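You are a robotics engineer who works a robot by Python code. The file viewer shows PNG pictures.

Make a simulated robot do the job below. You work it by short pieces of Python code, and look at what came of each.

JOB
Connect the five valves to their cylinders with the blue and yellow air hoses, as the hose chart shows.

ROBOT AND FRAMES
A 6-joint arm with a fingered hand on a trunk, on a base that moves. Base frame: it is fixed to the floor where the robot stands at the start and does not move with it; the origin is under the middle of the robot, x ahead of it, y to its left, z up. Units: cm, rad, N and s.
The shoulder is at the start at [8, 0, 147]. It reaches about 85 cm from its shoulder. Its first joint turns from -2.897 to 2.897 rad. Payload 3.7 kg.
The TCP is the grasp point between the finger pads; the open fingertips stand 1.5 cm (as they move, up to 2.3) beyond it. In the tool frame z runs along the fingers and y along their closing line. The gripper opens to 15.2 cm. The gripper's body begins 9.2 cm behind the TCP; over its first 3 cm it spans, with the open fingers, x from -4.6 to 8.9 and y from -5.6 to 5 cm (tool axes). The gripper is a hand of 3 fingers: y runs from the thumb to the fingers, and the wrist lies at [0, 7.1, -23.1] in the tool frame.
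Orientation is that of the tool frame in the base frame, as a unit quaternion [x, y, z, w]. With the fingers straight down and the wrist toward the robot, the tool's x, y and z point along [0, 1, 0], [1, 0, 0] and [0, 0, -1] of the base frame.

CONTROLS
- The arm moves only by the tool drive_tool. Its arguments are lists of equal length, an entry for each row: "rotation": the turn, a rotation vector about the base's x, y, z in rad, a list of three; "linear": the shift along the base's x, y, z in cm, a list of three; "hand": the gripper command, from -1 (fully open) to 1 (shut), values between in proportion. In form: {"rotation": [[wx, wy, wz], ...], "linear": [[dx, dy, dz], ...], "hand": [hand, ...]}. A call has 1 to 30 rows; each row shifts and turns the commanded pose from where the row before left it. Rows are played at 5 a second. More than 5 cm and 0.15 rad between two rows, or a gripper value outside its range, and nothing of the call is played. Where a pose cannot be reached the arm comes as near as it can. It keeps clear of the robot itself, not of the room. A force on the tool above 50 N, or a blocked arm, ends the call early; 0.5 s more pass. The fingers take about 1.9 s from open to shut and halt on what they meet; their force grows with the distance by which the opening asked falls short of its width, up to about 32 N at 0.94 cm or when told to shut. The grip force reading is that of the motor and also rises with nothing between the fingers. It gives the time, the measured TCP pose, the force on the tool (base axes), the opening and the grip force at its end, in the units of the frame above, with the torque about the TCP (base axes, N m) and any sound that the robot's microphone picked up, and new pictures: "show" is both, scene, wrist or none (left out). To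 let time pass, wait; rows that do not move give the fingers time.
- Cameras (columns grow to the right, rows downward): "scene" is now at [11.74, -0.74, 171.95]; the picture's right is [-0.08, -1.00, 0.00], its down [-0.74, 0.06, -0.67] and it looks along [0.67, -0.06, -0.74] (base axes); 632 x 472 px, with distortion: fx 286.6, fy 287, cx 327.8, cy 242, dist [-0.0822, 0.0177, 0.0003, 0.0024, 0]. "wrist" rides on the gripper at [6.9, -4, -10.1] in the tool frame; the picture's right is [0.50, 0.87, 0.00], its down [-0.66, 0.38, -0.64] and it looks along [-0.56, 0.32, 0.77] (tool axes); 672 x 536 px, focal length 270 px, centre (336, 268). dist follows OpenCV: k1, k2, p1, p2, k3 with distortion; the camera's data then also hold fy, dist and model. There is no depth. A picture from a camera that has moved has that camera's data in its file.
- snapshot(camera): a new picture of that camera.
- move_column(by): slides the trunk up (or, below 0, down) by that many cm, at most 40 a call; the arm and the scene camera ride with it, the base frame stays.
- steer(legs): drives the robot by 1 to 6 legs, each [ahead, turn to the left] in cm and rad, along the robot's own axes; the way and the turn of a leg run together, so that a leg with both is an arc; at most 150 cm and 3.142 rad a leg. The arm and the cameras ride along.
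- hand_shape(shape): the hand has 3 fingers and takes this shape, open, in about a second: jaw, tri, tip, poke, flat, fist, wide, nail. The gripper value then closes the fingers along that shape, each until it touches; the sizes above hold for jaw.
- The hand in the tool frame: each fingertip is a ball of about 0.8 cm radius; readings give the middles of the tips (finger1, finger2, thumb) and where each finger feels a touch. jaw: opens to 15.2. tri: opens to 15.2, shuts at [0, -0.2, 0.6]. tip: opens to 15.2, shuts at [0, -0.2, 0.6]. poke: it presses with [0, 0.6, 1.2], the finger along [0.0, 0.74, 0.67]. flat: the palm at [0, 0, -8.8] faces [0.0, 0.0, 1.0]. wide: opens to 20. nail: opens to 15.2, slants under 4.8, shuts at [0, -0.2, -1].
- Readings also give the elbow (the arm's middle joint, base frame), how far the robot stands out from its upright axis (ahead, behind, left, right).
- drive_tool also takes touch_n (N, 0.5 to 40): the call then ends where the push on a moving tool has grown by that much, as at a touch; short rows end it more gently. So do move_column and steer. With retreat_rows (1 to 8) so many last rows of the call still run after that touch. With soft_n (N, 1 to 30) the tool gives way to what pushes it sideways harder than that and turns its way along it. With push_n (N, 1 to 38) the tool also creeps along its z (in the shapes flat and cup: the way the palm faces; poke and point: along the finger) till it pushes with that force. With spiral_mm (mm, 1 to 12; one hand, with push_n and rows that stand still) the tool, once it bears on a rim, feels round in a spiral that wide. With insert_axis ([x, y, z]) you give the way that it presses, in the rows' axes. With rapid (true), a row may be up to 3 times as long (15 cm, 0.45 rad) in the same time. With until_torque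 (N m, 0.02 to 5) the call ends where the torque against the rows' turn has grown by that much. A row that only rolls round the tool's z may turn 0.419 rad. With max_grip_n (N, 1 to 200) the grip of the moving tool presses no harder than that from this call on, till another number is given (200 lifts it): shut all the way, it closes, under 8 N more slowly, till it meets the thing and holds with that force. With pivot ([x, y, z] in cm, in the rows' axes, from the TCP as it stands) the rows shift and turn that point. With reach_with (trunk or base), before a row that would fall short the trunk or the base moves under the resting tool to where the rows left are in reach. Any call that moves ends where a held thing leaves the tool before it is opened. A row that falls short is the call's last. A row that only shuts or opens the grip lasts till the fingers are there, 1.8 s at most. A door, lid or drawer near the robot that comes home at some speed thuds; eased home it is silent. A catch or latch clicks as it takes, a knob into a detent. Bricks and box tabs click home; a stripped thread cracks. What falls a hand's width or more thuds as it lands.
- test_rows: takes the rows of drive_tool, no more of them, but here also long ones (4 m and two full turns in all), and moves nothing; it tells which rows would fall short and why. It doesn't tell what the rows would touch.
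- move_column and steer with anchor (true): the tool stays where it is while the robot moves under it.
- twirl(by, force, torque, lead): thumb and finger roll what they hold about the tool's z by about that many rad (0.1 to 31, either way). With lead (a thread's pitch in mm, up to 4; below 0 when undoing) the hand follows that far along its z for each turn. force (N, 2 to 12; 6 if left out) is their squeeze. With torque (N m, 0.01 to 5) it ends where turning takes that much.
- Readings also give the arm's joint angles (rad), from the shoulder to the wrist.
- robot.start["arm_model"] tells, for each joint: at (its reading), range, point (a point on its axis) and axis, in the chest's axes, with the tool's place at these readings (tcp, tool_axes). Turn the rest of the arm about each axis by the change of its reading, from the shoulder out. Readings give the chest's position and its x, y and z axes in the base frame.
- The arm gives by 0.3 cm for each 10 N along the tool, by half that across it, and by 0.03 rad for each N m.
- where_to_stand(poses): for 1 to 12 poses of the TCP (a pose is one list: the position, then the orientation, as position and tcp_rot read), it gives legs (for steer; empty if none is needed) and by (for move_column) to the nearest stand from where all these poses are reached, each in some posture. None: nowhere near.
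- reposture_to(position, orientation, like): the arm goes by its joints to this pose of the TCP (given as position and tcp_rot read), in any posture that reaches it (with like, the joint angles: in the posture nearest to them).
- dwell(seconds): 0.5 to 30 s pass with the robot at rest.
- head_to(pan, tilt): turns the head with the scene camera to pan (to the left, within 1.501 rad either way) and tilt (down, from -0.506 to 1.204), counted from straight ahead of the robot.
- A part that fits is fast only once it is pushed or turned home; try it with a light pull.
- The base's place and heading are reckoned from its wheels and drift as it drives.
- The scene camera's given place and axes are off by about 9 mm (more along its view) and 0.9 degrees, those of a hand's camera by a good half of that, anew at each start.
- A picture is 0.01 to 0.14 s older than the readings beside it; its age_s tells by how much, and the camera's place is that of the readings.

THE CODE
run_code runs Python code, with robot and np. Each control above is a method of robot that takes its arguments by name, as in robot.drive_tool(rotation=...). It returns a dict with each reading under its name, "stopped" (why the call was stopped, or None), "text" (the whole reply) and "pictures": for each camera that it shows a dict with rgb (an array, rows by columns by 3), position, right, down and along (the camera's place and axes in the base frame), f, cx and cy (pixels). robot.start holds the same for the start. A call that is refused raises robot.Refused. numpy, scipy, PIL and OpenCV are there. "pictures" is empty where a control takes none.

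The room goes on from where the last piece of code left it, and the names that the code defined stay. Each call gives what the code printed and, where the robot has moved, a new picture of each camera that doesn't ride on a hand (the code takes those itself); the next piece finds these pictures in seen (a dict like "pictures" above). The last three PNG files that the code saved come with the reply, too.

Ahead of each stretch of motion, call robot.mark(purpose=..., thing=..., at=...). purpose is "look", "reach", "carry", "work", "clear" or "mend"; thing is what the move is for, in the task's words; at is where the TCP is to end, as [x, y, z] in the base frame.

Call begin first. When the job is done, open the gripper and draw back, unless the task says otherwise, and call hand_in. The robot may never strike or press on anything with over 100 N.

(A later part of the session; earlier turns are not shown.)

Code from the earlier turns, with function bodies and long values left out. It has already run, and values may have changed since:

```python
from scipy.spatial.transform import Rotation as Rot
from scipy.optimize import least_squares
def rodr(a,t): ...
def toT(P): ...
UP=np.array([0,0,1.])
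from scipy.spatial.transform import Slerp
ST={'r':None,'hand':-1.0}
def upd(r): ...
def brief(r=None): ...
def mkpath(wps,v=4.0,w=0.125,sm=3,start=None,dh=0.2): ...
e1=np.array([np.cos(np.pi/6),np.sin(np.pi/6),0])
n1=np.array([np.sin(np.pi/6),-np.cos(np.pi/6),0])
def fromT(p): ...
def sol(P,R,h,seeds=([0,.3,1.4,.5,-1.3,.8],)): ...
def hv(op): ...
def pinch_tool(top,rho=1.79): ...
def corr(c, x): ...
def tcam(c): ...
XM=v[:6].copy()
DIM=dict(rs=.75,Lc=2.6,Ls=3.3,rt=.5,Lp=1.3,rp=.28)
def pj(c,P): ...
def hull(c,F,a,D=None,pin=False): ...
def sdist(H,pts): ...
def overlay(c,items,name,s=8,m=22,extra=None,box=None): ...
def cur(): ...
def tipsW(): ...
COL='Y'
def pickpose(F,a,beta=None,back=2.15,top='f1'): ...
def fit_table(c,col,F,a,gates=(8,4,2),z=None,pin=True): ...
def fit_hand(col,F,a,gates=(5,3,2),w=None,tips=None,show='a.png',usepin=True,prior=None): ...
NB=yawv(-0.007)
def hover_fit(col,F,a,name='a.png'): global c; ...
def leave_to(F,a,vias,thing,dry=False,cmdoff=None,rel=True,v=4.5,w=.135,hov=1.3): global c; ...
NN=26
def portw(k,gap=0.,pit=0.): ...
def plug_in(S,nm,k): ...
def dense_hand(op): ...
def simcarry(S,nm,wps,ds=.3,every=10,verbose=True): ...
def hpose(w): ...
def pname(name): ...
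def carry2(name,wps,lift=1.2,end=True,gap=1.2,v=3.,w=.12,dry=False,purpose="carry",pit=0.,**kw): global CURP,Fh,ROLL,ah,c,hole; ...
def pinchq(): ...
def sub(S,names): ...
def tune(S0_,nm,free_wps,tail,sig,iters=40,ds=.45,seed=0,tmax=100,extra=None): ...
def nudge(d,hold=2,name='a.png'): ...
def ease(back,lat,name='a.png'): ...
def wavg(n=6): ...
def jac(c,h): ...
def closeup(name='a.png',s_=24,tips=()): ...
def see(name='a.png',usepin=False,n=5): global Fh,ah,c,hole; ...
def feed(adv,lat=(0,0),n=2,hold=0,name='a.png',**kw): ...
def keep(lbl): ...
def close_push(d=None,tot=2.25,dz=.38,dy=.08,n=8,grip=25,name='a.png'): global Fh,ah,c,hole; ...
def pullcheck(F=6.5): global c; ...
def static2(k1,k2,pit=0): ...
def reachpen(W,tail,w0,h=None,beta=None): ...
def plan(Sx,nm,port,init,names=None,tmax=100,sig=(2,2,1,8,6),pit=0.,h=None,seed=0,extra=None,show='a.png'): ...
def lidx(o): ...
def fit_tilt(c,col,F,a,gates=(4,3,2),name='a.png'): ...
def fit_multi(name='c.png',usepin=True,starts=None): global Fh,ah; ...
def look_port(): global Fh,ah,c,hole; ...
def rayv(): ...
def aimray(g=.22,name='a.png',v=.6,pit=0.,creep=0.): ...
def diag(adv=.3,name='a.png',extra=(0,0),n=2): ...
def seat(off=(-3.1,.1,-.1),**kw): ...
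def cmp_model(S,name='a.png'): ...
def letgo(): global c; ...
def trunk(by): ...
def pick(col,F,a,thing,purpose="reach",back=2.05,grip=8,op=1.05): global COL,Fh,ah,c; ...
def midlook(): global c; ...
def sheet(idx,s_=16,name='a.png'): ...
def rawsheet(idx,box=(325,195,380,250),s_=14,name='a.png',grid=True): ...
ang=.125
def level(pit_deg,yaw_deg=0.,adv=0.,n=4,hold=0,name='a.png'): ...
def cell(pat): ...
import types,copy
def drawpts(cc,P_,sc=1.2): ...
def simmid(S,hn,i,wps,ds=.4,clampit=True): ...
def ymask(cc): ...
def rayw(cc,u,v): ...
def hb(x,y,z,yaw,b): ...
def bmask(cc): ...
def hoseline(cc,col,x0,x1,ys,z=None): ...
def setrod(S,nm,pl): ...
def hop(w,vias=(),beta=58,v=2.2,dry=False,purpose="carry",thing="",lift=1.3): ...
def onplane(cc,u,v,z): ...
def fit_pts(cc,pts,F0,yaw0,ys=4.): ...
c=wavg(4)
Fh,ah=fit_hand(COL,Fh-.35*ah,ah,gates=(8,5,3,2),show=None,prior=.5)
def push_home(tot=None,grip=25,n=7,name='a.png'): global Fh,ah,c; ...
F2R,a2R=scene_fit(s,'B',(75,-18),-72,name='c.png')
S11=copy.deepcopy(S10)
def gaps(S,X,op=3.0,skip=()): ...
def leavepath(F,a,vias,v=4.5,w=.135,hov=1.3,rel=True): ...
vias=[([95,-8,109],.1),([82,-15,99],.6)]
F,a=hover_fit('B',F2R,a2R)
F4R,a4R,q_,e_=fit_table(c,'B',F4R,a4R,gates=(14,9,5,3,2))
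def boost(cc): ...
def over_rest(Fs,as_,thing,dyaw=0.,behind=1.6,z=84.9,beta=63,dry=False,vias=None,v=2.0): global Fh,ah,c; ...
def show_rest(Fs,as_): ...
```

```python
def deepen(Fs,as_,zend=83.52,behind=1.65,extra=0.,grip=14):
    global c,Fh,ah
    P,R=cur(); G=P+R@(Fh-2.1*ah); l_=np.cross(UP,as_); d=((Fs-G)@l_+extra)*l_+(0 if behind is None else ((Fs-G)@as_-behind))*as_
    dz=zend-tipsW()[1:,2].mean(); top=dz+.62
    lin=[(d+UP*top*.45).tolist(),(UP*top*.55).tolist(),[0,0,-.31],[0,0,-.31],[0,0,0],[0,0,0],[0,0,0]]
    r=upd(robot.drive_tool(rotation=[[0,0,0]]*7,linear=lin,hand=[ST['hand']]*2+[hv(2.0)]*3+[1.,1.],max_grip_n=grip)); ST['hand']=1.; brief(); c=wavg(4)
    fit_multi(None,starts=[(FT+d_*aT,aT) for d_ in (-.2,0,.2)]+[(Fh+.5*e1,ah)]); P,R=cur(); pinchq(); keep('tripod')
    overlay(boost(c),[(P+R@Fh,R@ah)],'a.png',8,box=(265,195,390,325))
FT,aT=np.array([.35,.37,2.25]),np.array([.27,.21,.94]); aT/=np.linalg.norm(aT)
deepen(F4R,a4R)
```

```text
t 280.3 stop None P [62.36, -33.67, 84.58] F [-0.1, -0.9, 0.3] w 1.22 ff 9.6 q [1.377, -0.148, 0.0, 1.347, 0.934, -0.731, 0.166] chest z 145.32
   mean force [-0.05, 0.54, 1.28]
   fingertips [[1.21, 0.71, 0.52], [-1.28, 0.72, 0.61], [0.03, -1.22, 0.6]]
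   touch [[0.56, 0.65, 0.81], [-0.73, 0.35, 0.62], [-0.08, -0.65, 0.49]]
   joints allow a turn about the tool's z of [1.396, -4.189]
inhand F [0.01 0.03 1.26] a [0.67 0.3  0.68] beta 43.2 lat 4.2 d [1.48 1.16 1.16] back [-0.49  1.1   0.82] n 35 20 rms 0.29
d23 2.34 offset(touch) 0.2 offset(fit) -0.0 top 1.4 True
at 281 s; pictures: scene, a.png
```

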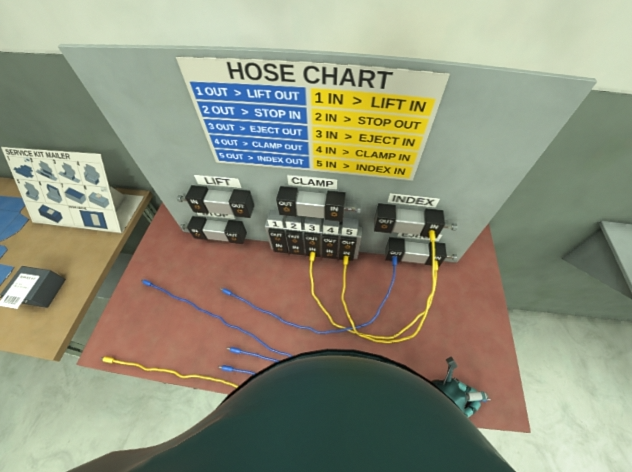

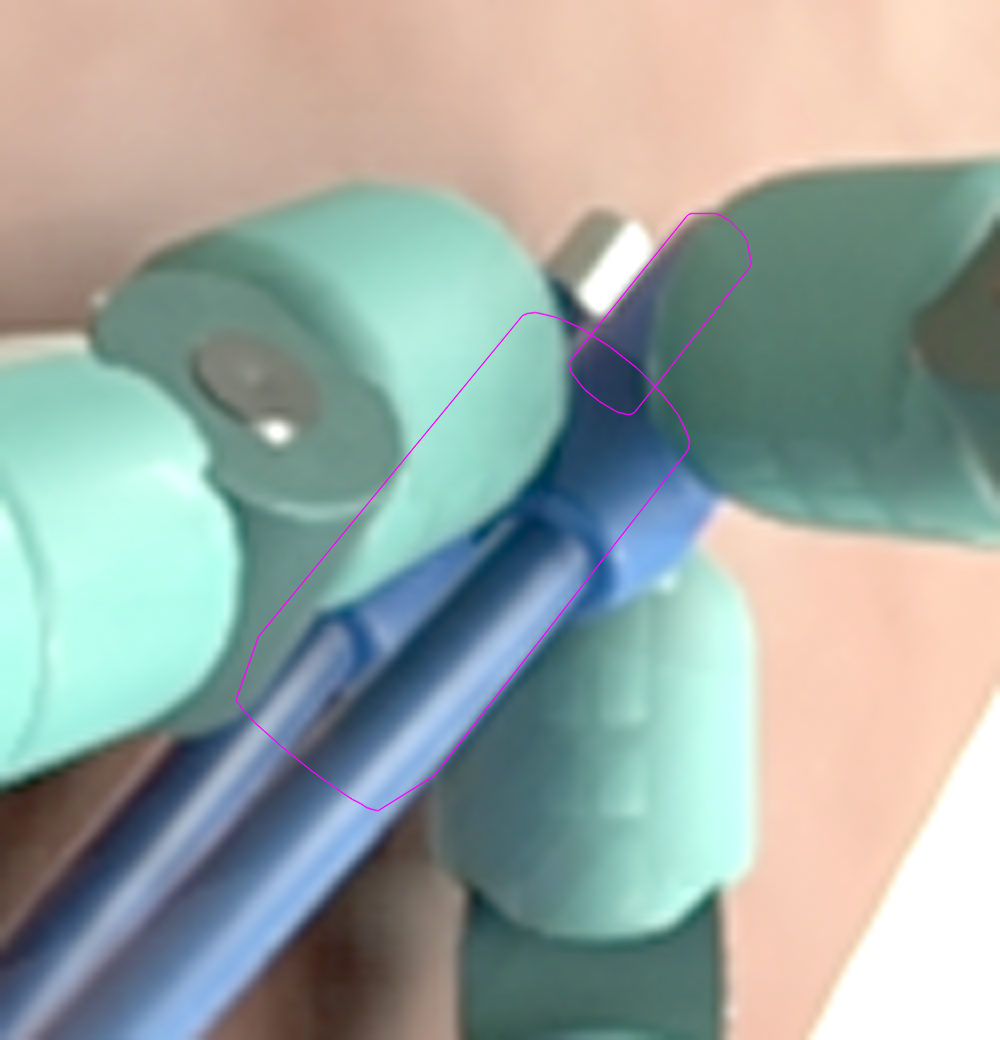

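```python
def fit_manual(pts,F0,a0,tail=None,name='a.png'):
    cam=corr(tcam(ST['w']),XM); tips=np.array(ST['r']['fingertips']); u=np.cross(a0,[0,0,1.]);u/=np.linalg.norm(u);w_=np.cross(a0,u)
    un=lambda v:(v[:3],(a0+v[3]*u+v[4]*w_)/np.linalg.norm(a0+v[3]*u+v[4]*w_))
    def res(v):
        F_,a_=un(v); d=np.linalg.norm(np.cross(tips-F_,a_),axis=1)
        o=[sdist(hull(cam,F_,a_)[1],pts),(d-d.mean())/.08,[(d.mean()-1.26)/.06],v[3:]/.5]
        if tail is not None: o.append((pj(cam,F_-DIM['Ls']*a_)[0]-tail)/1.)
        return np.concatenate(o)
    v=least_squares(res,np.r_[F0,0,0]).x; F_,a_=un(v)
    print('F',F_,'a',a_,'beta',(90-np.degrees(np.arctan2(a_@e1,a_[2]))).round(1),'lat',np.degrees(a_@n1).round(1),'d',np.linalg.norm(np.cross(tips-F_,a_),axis=1),'back',(F_-tips)@a_)
    P,R=cur(); overlay(boost(c),[(P+R@F_,R@a_)],name,8,box=(265,195,390,325)); return F_,a_
px=lambda L_,s_=8,o=(265,195):(np.array(L_,float)+.5)/s_-.5+o
Fh,ah=fit_manual(px([(585,345),(620,300),(660,255),(695,220),(585,618),(630,600),(675,570),(700,535),(720,502)]),FT,aT,tail=px((572,545)))
P,R=cur(); print(ang(toT(R@ah)))
```

```text
F [0.38 0.98 2.54] a [0.21 0.37 0.9 ] beta 67.7 lat -12.4 d [1.34 1.32 1.31] back [1.74 2.19 2.64]
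[-93.36  -5.  ]
at 281 s; pictures: a.png
```

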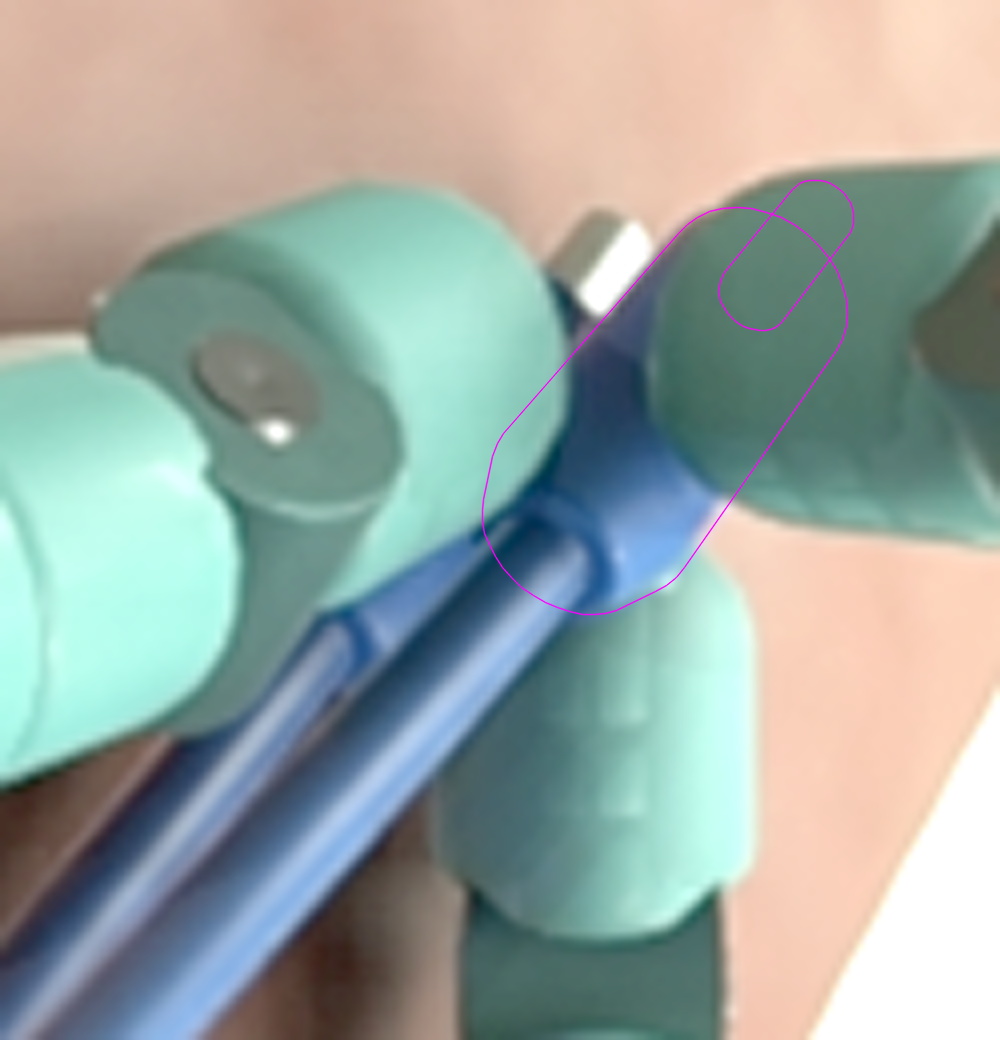

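```python
def readjust(dyaw,fwd,dbeta=0.,dz=0.,left=0.,op=2.3,grip=14,dry=False):
    global c,Fh,ah
    P,R=cur(); aw=R@ah; aw=aw-UP*aw[2]; aw/=np.linalg.norm(aw); l_=np.cross(UP,aw); G=tipsW()[1:].mean(0)
    w_=UP*np.radians(dyaw)-l_*np.radians(dbeta); an=np.linalg.norm(w_); n=max(2,int(np.ceil(an/.12))); ax=w_/max(an,1e-9); piv=G-P
    lin=[[0,0,0]]+[(rodr(ax,an*k/n)@piv-rodr(ax,an*(k+1)/n)@piv+(fwd*aw+dz*UP+left*l_)/n).tolist() for k in range(n)]+[[0,0,0]]*3
    rot=[[0,0,0]]+[(w_/n).tolist()]*n+[[0,0,0]]*3; hand=[hv(op)]*(n+2)+[1.,1.]
    t_=robot.test_rows(rotation=rot,linear=lin,hand=hand)['text']; assert 'every row is in reach' in t_,t_
    print(sol(P+np.sum(lin,0),rodr(ax,an)@R,ST['r']['chest position'][2],seeds=(np.delete(ST['r']['joint angles'],2),)))
    if dry: return
    r=upd(robot.drive_tool(rotation=rot,linear=lin,hand=hand,max_grip_n=grip)); ST['hand']=1.; brief(); c=wavg(4); keep('tripod')
    P,R=cur(); overlay(boost(c),[(P+R@FT,R@aT)],'a.png',8,box=(265,195,390,325))
readjust(-13,.25,dbeta=-2,dz=.03)
```

```text
[ 1.19 -0.15  1.37  0.64 -0.5   0.71]
t 284.1 stop None P [62.36, -34.0, 84.49] F [0.6, -1.1, 1.1] w 1.14 ff 12.3 q [1.183, -0.147, 0.0, 1.372, 0.641, -0.485, 0.714] chest z 145.32
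   mean force [0.05, -0.02, 0.73]
   fingertips [[1.12, 0.6, 0.65], [-1.28, 0.72, 0.61], [0.03, -1.22, 0.6]]
   touch [[0.58, 0.32, 0.9], [-0.78, 0.41, 0.41], [-0.1, -0.67, 0.55]]
   joints allow a turn about the tool's z of [0.175, -4.887]
at 284 s; pictures: scene, a.png
```

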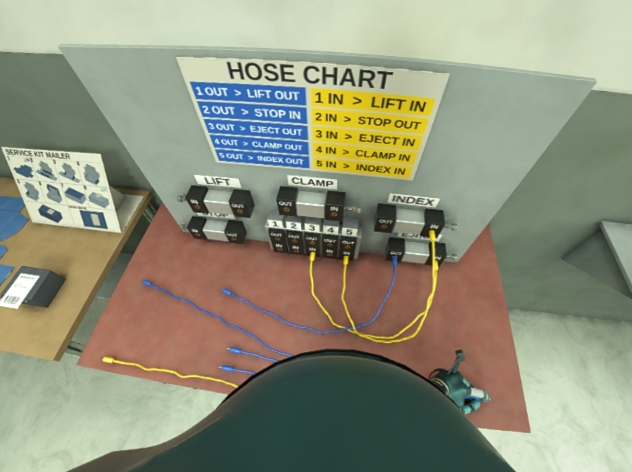

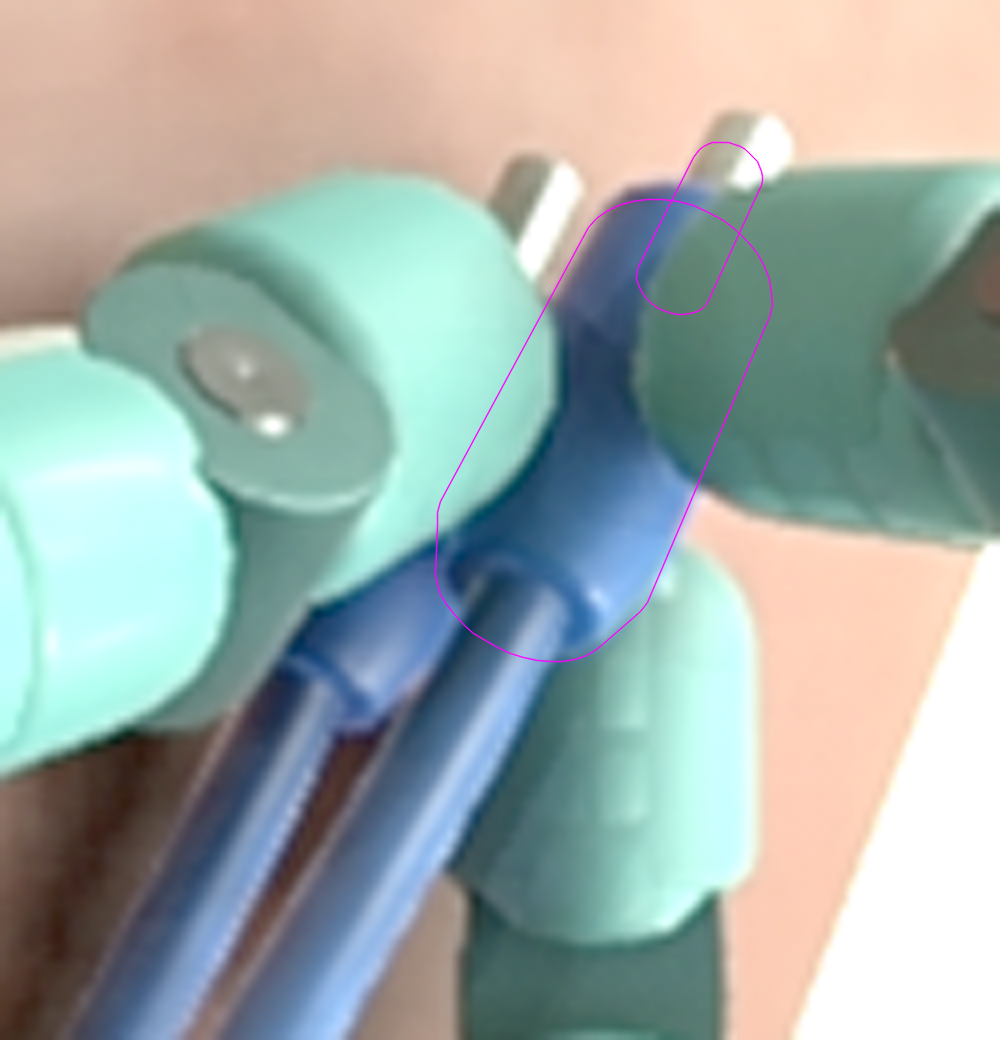

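```python
Fh,ah=fit_hand(COL,FT+np.array([.15,.03,.1]),(aT+np.array([.06,.02,0]))/np.linalg.norm(aT+np.array([.06,.02,0])),gates=(3,2),show='b.png',prior=.25); pinchq()
P,R=cur(); print(toT(P+R@Fh),ang(toT(R@ah)))
W=[(72,-14,90,-80,0),(79,-2,98,-52,4),(92,7.5,103.5,-14,3)]
S_=copy.deepcopy(S11); F_,a_=S_.pose('B2R'); w0=np.r_[F_-2*a_,ang(a_)]
simcarry(S_,'B2R',[tuple(w0+[0,0,2,0,3]),(68.3,-18.5,84.6,-85,0),(68.3,-18.5,84.1,-92,0),(68.3,-18.5,85.6,-92,0)],verbose=False)
o=simcarry(S_,'B2R',W+[portw('INDEX_OUT',3.5,1),portw('INDEX_OUT',0,0)],every=14); plug_in(S_,'B2R','INDEX_OUT'); S_.draw('a.png',o[:,:3]); S12=S_; print(S_.pose('B2L'))
carry2('INDEX_OUT',W+[portw('INDEX_OUT',3.5,1)],lift=1.5,v=3.8,gap=1.4,dry=True)
```

```text
inhand F [0.5  0.42 2.34] a [0.36 0.2  0.91] beta 65.4 lat 0.3 d [1.29 1.25 1.27] back [1.28 2.16 2.09] n 52 21 rms 0.41
d23 2.34 offset(touch) 0.25 offset(fit) 0.47 top 1.27 True
[ 68.19 -21.2   83.98] [-93.41  -4.62]
   x    y    z  yaw pit | axial left up  Mnose Myaw gap_mm
[[  68  -18   86  -92    0   19   -1  -27  169  -10   19]
 [  71  -16   88  -85    0   47   -6  -22  212   24   46]
 [  73  -13   91  -78    0   47   -9  -20  246   65   72]
 [  74  -10   93  -70    1   47  -14  -18  263  121   61]
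 [  76   -7   95  -63    2   46  -18  -15  266  178   54]
 [  78   -4   97  -56    3   41  -20  -15  276  206   52]
 [  81   -1   99  -47    4   31  -20  -18  292  197   48]
 [  84    1  100  -38    4   20  -17  -25  317  154   51]
 [  87    4  101  -29    3   15  -15  -27  328  124   60]
 [  90    6  103  -19    3   10  -13  -29  332   87   76]
 [  94    8  104  -11    3    5   -8  -33  347   21   84]
 [  98    9  104   -4    2   -5    1  -43  388  -80   84]
 [ 102   10  105    0    0   -9    8  -48  414 -144   80]
 [ 103   10  105    0    0  -10   10  -49  418 -156   78]]
(array([74.67, 57.32, 82.56]), array([0.04, 1.  , 0.03]))
[[  1.19  -0.15   1.36   0.65  -0.48   0.7    0.    68.46 -18.86  84.36  28.13   0.92]
 [  1.19  -0.16   1.4    0.62  -0.5    0.73   0.    68.46 -18.86  85.03  28.13   1.59]
 [  1.17  -0.22   1.53   0.62  -0.56   0.71   0.    69.51 -17.31  87.21  27.56   3.77]
 [  1.12  -0.35   1.73   0.7   -0.67   0.54   0.    72.47 -12.74  90.86  26.3    7.41]
 [  1.07  -0.46   1.91   0.78  -0.8    0.39   0.    75.58  -7.36  94.53  25.51  10.97]
 [  0.99  -0.53   2.06   0.82  -0.94   0.31   0.    78.86  -2.23  97.9   24.76  14.22]
 [  0.9   -0.49   2.13   0.83  -1.11   0.29   0.    83.     1.44 100.15  21.64  16.46]
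 [  0.8   -0.4    2.15   0.85  -1.29   0.29   0.    87.4    4.65 102.05  17.24  18.38]
 [  0.7   -0.25   2.12   0.87  -1.47   0.31   0.    92.27   7.69 103.77  12.3   20.16]
 [  0.59  -0.05   1.99   0.88  -1.59   0.33   0.    98.06   9.82 104.79   6.48  21.29]
 [  0.54   0.04   1.91   0.87  -1.61   0.35   0.   100.94  10.32 105.09   3.58  21.64]
 [  0.53   0.05   1.9    0.87  -1.6    0.36   0.   101.32  10.32 105.11   3.2   21.67]]
at 284 s; pictures: b.png, a.png
```

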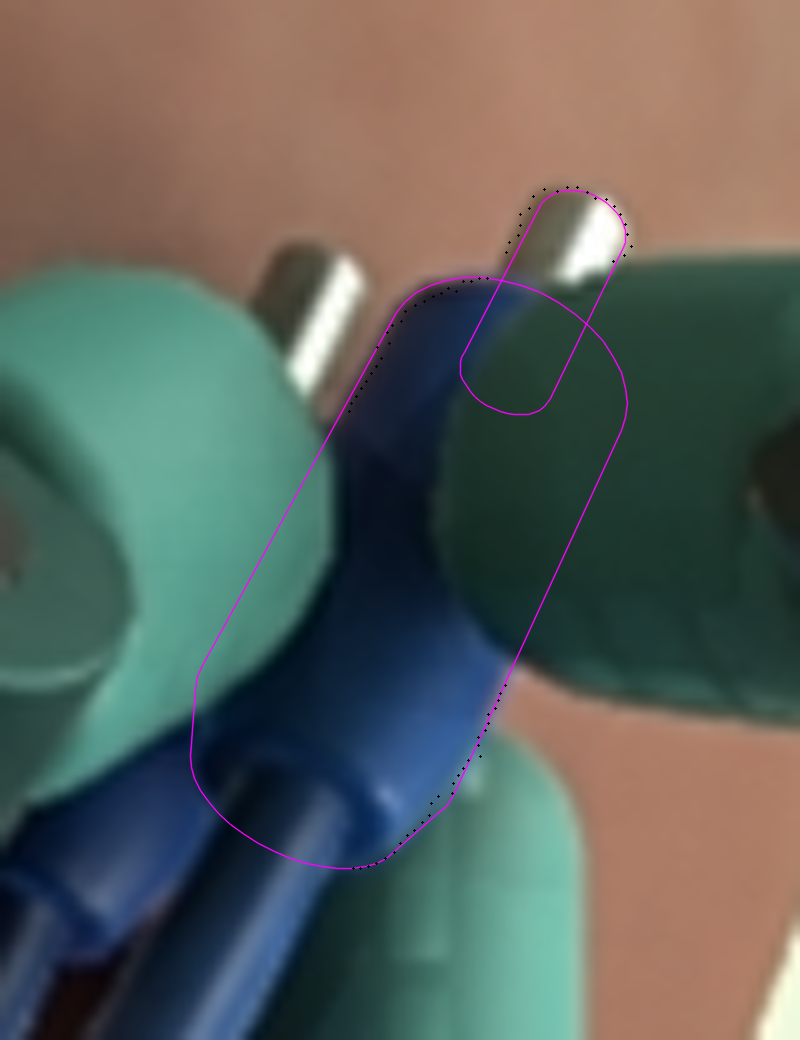

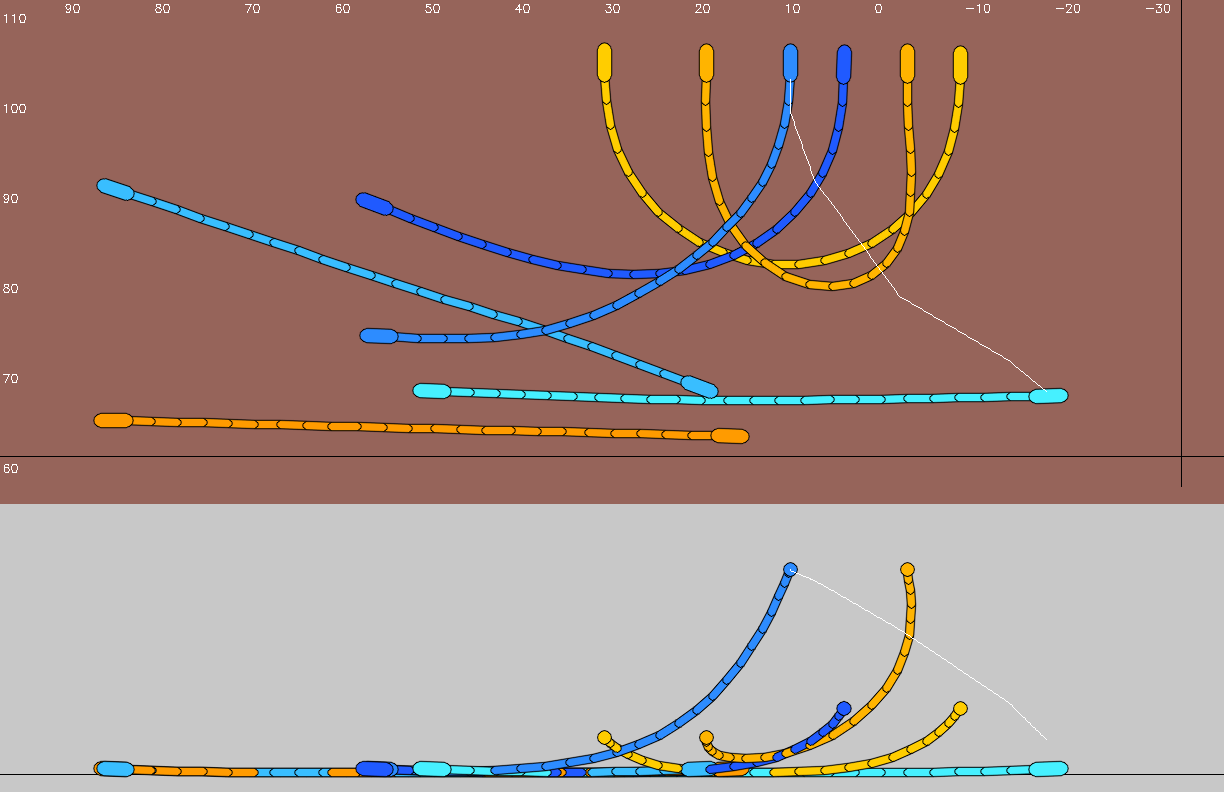

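```python
S12a=copy.deepcopy(S11); F_,a_=S12a.pose('B2R'); w0=np.r_[F_-2*a_,ang(a_)]
simcarry(S12a,'B2R',[tuple(w0+[0,0,2,0,3]),(68.3,-18.5,84.6,-85,0),(68.3,-18.5,84.1,-92,0),(68.3,-18.5,85.6,-92,0)],verbose=False)
W=[(73,-17.5,90,-75,-4),(83,-10,101,-42,-4),(90.5,0,107,-18,0),(96.5,8,106,-5,1)]
S_=copy.deepcopy(S12a); o=simcarry(S_,'B2R',W+[portw('INDEX_OUT',3.,1),portw('INDEX_OUT',0,0)],every=14); plug_in(S_,'B2R','INDEX_OUT'); S_.draw('a.png',o[:,:3]); S12=S_; print(S_.pose('B2L'))
carry2('INDEX_OUT',W+[portw('INDEX_OUT',3.,1)],lift=1.5,v=3.8,gap=1.4,dry=True)
```

```text
x    y    z  yaw pit | axial left up  Mnose Myaw gap_mm
[[ 69 -18  86 -91   0  -8   1 -31 176 -22  19]
 [ 72 -18  89 -80  -3   1   1 -34 251 -45  50]
 [ 74 -17  91 -71  -4  15  -2 -32 294 -37  75]
 [ 77 -15  94 -62  -4  14  -3 -34 334 -32  80]
 [ 79 -13  97 -54  -4  11  -3 -36 363 -44  68]
 [ 82 -11 100 -46  -4   7  -1 -39 384 -67  65]
 [ 84  -8 102 -38  -3   7  -2 -38 394 -59  60]
 [ 87  -5 104 -31  -2   7  -3 -38 395 -35  46]
 [ 89  -2 106 -23  -1   3  -2 -40 408 -39  51]
 [ 91   1 107 -17   0   2  -3 -41 413 -32  57]
 [ 94   4 106 -11   1   3  -6 -37 387  18  64]
 [ 96   7 106  -6   1   3  -8 -36 369  45  79]
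 [ 99  10 105  -1   1   0  -7 -37 361  35  82]
 [103  10 105   0   0  -5  -2 -43 388 -22  78]]
(array([73.71, 51.58, 82.57]), array([0.18, 0.98, 0.04]))
[[  1.19  -0.15   1.36   0.65  -0.48   0.7    0.    68.46 -18.86  84.36  28.13   0.92]
 [  1.19  -0.16   1.4    0.62  -0.5    0.73   0.    68.46 -18.86  85.05  28.13   1.61]
 [  1.2   -0.18   1.51   0.64  -0.62   0.68   0.    69.6  -18.42  87.04  27.55   3.6 ]
 [  1.23  -0.21   1.66   0.71  -0.86   0.51   0.    72.77 -17.01  90.26  26.13   6.82]
 [  1.22  -0.23   1.83   0.74  -1.13   0.43   0.    76.61 -14.38  94.44  24.51  11.  ]
 [  1.18  -0.2    1.98   0.77  -1.39   0.41   0.    80.61 -11.33  98.94  22.92  15.5 ]
 [  1.11  -0.17   2.08   0.83  -1.58   0.39   0.    84.61  -7.19 102.86  20.06  19.42]
 [  0.98  -0.14   2.15   0.88  -1.69   0.38   0.    88.63  -1.82 105.98  15.96  22.55]
 [  0.81  -0.1    2.14   0.9   -1.7    0.38   0.    92.89   3.88 106.93  11.65  23.47]
 [  0.63  -0.04   2.02   0.89  -1.64   0.35   0.    97.69   8.79 105.77   6.84  22.31]
 [  0.54   0.04   1.91   0.87  -1.6    0.35   0.   100.93  10.32 105.08   3.59  21.63]
 [  0.53   0.05   1.9    0.87  -1.6    0.36   0.   101.32  10.32 105.11   3.2   21.67]]
at 284 s; pictures: a.png
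```

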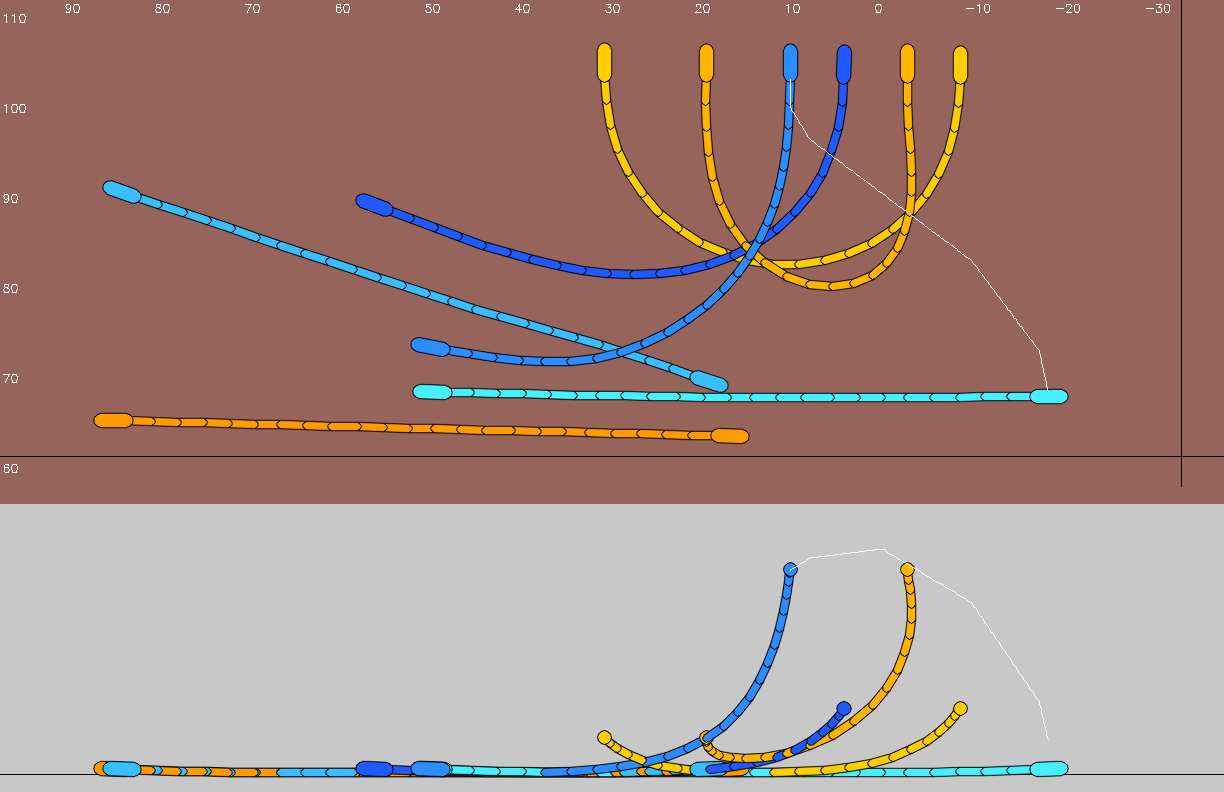

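```python
carry2('INDEX_OUT',W+[portw('INDEX_OUT',3.,1)],lift=1.5,v=3.8,gap=1.4)
```

```text
t 289.0 stop None P [101.04, -13.09, 105.06] F [-0.2, -0.8, 0.1] w 1.21 ff 14.5 q [0.534, 0.054, 0.0, 1.902, 0.867, -1.606, 0.363] chest z 145.32
   fingertips [[1.1, 0.57, 0.49], [-1.28, 0.77, 0.42], [0.02, -1.27, 0.5]]
   touch [[0.62, 0.26, 0.72], [-0.84, 0.41, 0.4], [-0.09, -0.65, 0.51]]
   joints allow a turn about the tool's z of [2.269, -3.491]
inhand F [0.41 0.4  2.43] a [0.3  0.18 0.94] beta 69.5 lat -0.4 d [1.33 1.29 1.3 ] back [1.58 2.32 2.23] n 50 19 rms 0.34
hole [106.42  10.21 104.68] tip-hole [-1.38 -0.08 -0.16] axis [ 1.   -0.02 -0.07]
d23 2.42 offset(touch) 0.2 offset(fit) 0.46 top 1.24 True
at 289 s; pictures: scene, a.png
```

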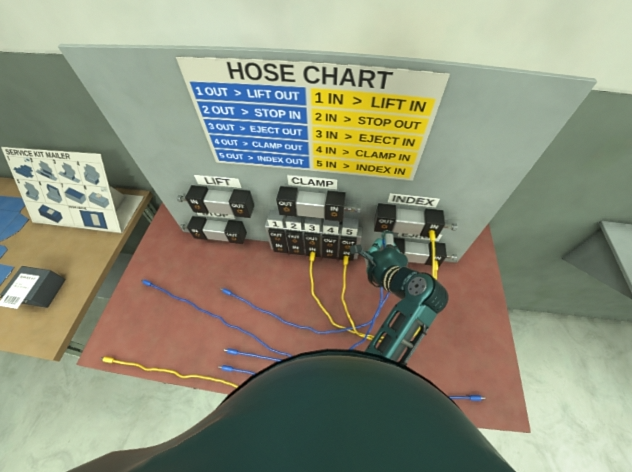

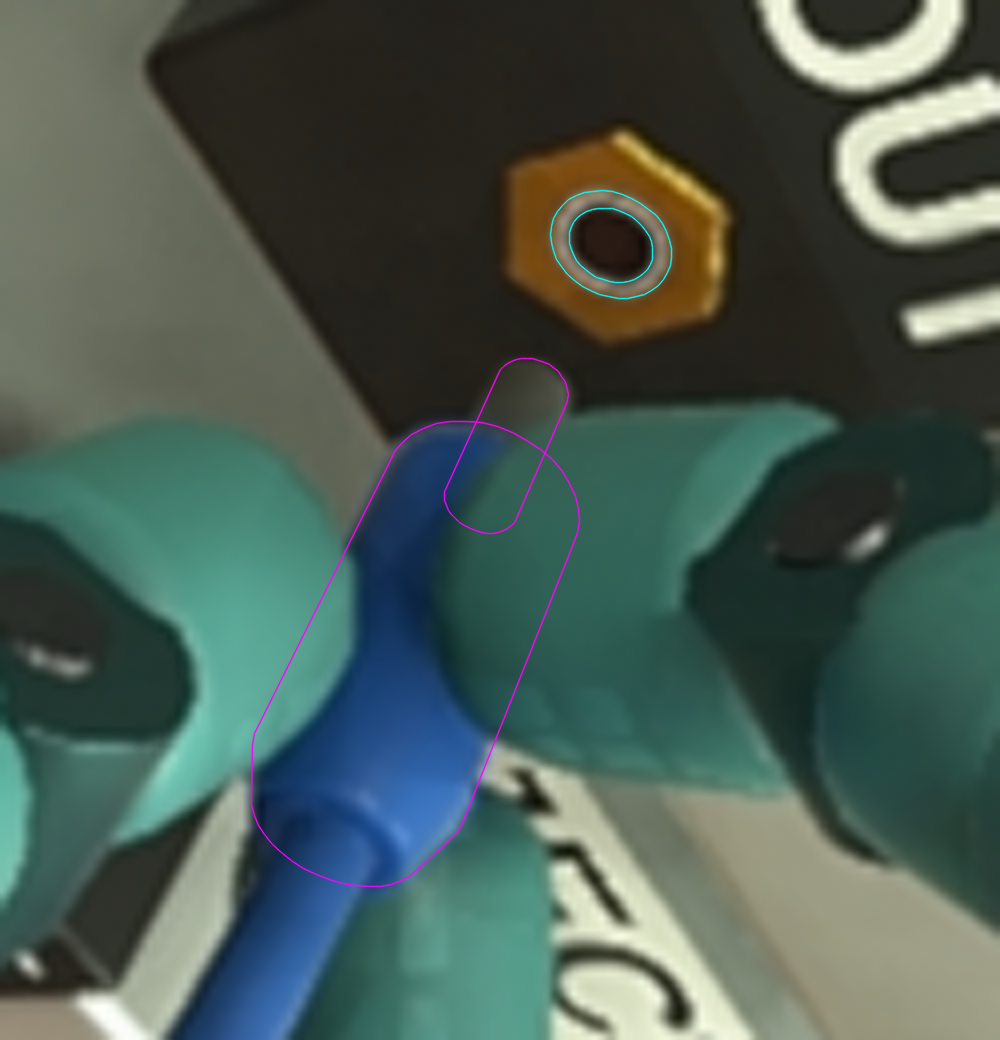

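```python
aimray(.28)
```

```text
t 289.9 stop None P [101.95, -13.07, 105.28] F [-0.6, 0.2, 0.0] w 1.2 ff 14.0 q [0.534, 0.054, 0.0, 1.854, 0.908, -1.538, 0.279] chest z 145.32
   fingertips [[1.1, 0.57, 0.49], [-1.28, 0.77, 0.42], [0.02, -1.27, 0.5]]
   touch [[0.65, 0.3, 0.82], [-0.82, 0.37, 0.47], [-0.12, -0.69, 0.52]]
   joints allow a turn about the tool's z of [2.443, -3.316]
inhand F [0.39 0.38 2.42] a [0.3  0.18 0.94] beta 69.8 lat -0.5 d [1.34 1.29 1.29] back [1.57 2.3  2.21] n 51 0 rms 0.2
t 289.9 hole [106.42  10.23 104.8 ] px [356.95 211.39] tip-hole [-0.38  0.17  0.14] px [-1.05  1.12] axis [ 1.   -0.01 -0.01] F [-0.63  0.06  0.  ]
d23 2.42 offset(touch) 0.16 offset(fit) 0.45 top 1.24 True
at 290 s; pictures: scene, a.png
```

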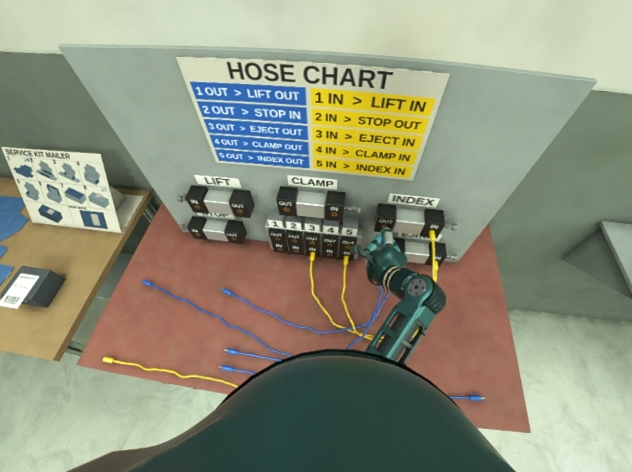

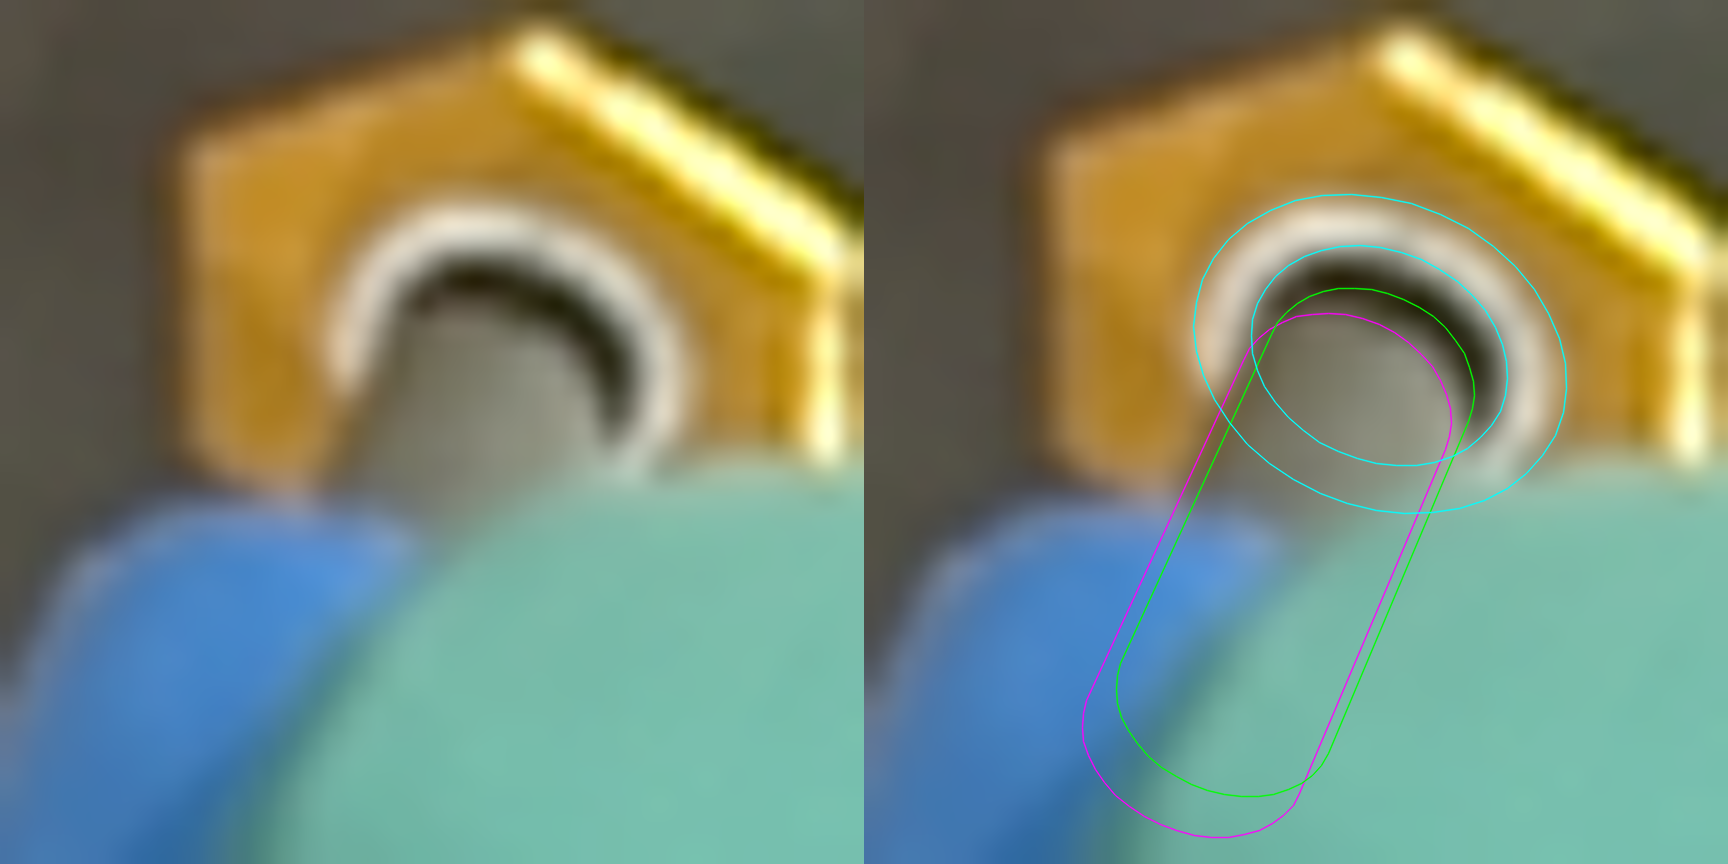

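```python
feed(.4,(-.17,-.14)); keep('feed')
```

```text
t 290.8 stop None P [102.36, -13.35, 105.1] F [-0.6, -0.2, 0.2] w 1.2 ff 13.7 q [0.532, 0.063, 0.0, 1.834, 0.908, -1.529, 0.272] chest z 145.32
   fingertips [[1.1, 0.57, 0.49], [-1.28, 0.77, 0.42], [0.02, -1.27, 0.5]]
   touch [[0.62, 0.32, 0.76], [-0.81, 0.4, 0.46], [-0.11, -0.68, 0.55]]
   joints allow a turn about the tool's z of [2.443, -3.316]
inhand F [0.38 0.38 2.42] a [0.29 0.18 0.94] beta 70.0 lat -0.7 d [1.34 1.29 1.29] back [1.57 2.29 2.21] n 49 0 rms 0.2
t 290.8 hole [106.42  10.21 104.82] px [357.3  212.69] tip-hole [ 0.02  0.01 -0.1 ] px [-1.47  0.08] axis [ 1.   -0.01 -0.01] F [-0.54 -0.33  0.2 ]
d23 2.42 offset(touch) 0.17 offset(fit) 0.45 top 1.24 True
at 291 s; pictures: scene, a.png
```

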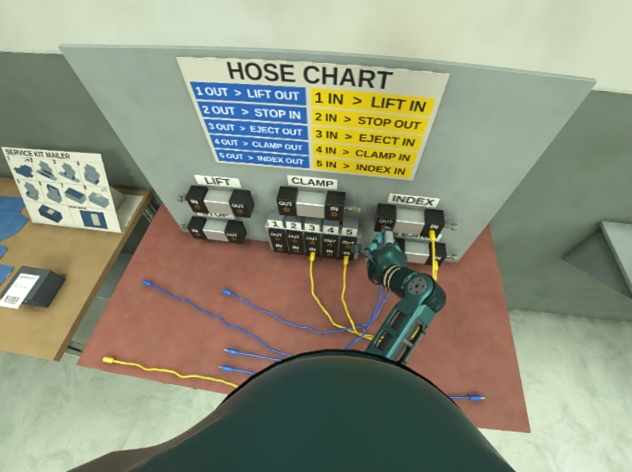

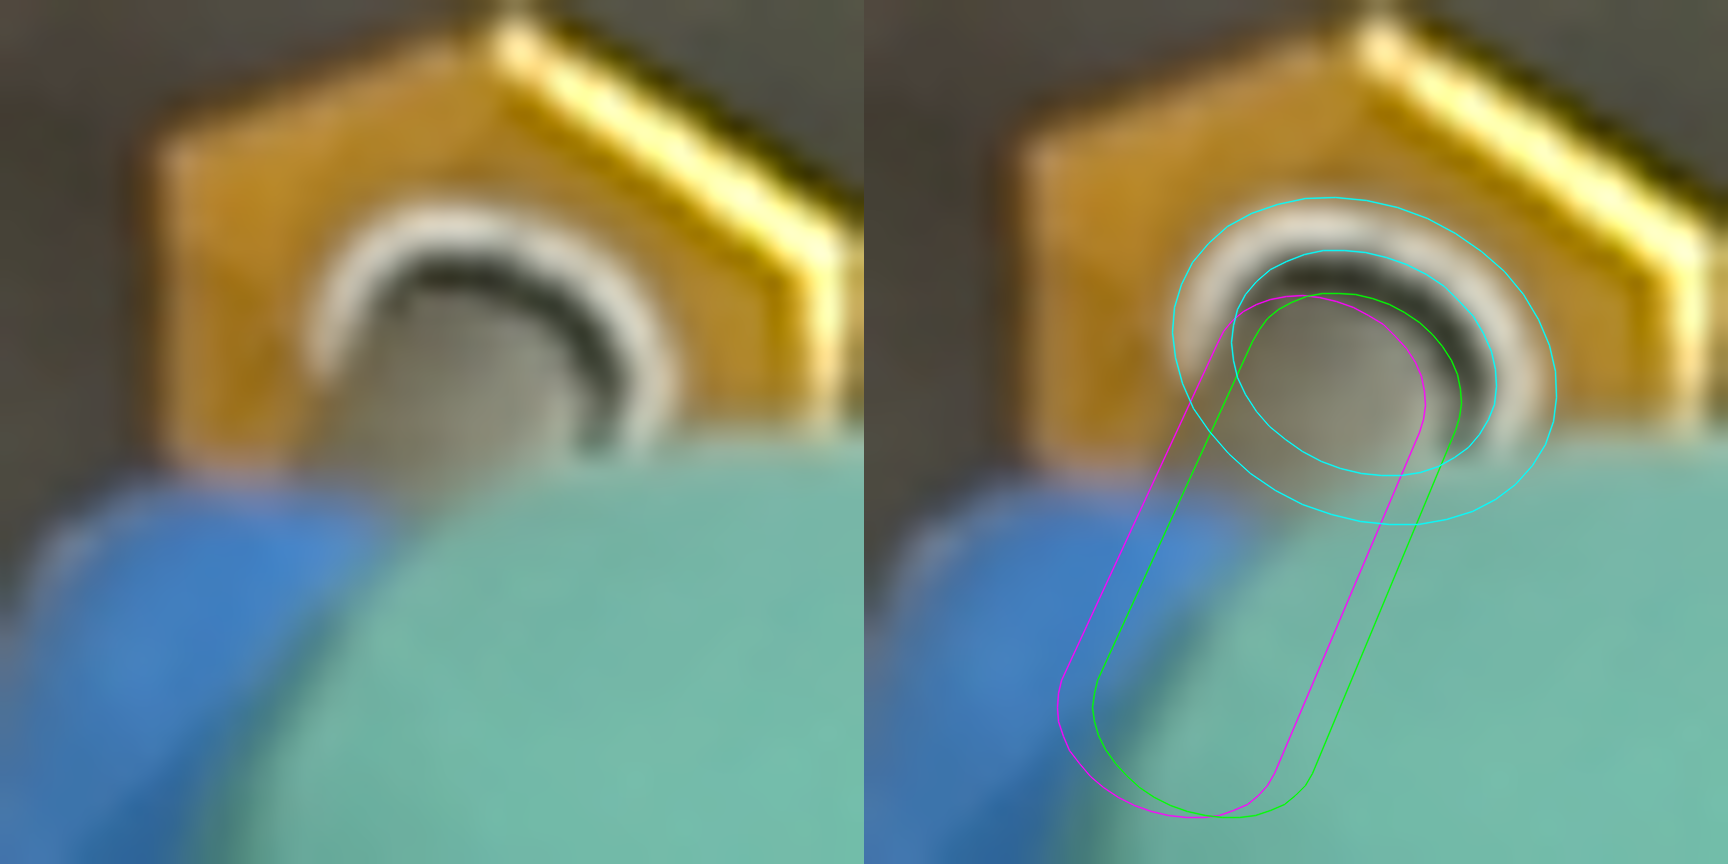

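```python
def feed2(lat,adv=.6,name='a.png'):
    e=fromT([0,lat[0],lat[1]]); lin=[(e+.06*NB).tolist()]+[((adv-.06)/3*NB).tolist()]*3
    r=upd(robot.drive_tool(rotation=[[0,0,0]]*4,linear=lin,hand=[ST['hand']]*4)); brief(); see(name); pinchq(); keep('in')
feed2((0,.08))
```

```text
t 292.1 stop None P [102.57, -13.36, 105.2] F [-3.1, 1.3, 0.8] w 1.21 ff 13.9 q [0.527, 0.075, 0.0, 1.824, 0.906, -1.529, 0.278] chest z 145.32
   fingertips [[1.1, 0.57, 0.49], [-1.28, 0.77, 0.42], [0.02, -1.27, 0.5]]
   touch [[0.58, 0.36, 0.72], [-0.78, 0.43, 0.35], [-0.12, -0.66, 0.44]]
   joints allow a turn about the tool's z of [2.269, -3.316]
inhand F [0.39 0.38 2.42] a [0.29 0.18 0.94] beta 70.2 lat -0.5 d [1.34 1.29 1.29] back [1.58 2.29 2.21] n 48 0 rms 0.27
t 292.1 hole [106.42  10.23 104.84] px [354.85 215.83] tip-hole [ 0.28  0.01 -0.03] px [ 0.86 -3.21] axis [ 1.   -0.01 -0.01] F [-3.31  0.56  0.8 ]
d23 2.42 offset(touch) 0.23 offset(fit) 0.46 top 1.24 True
at 292 s; pictures: scene, a.png
```

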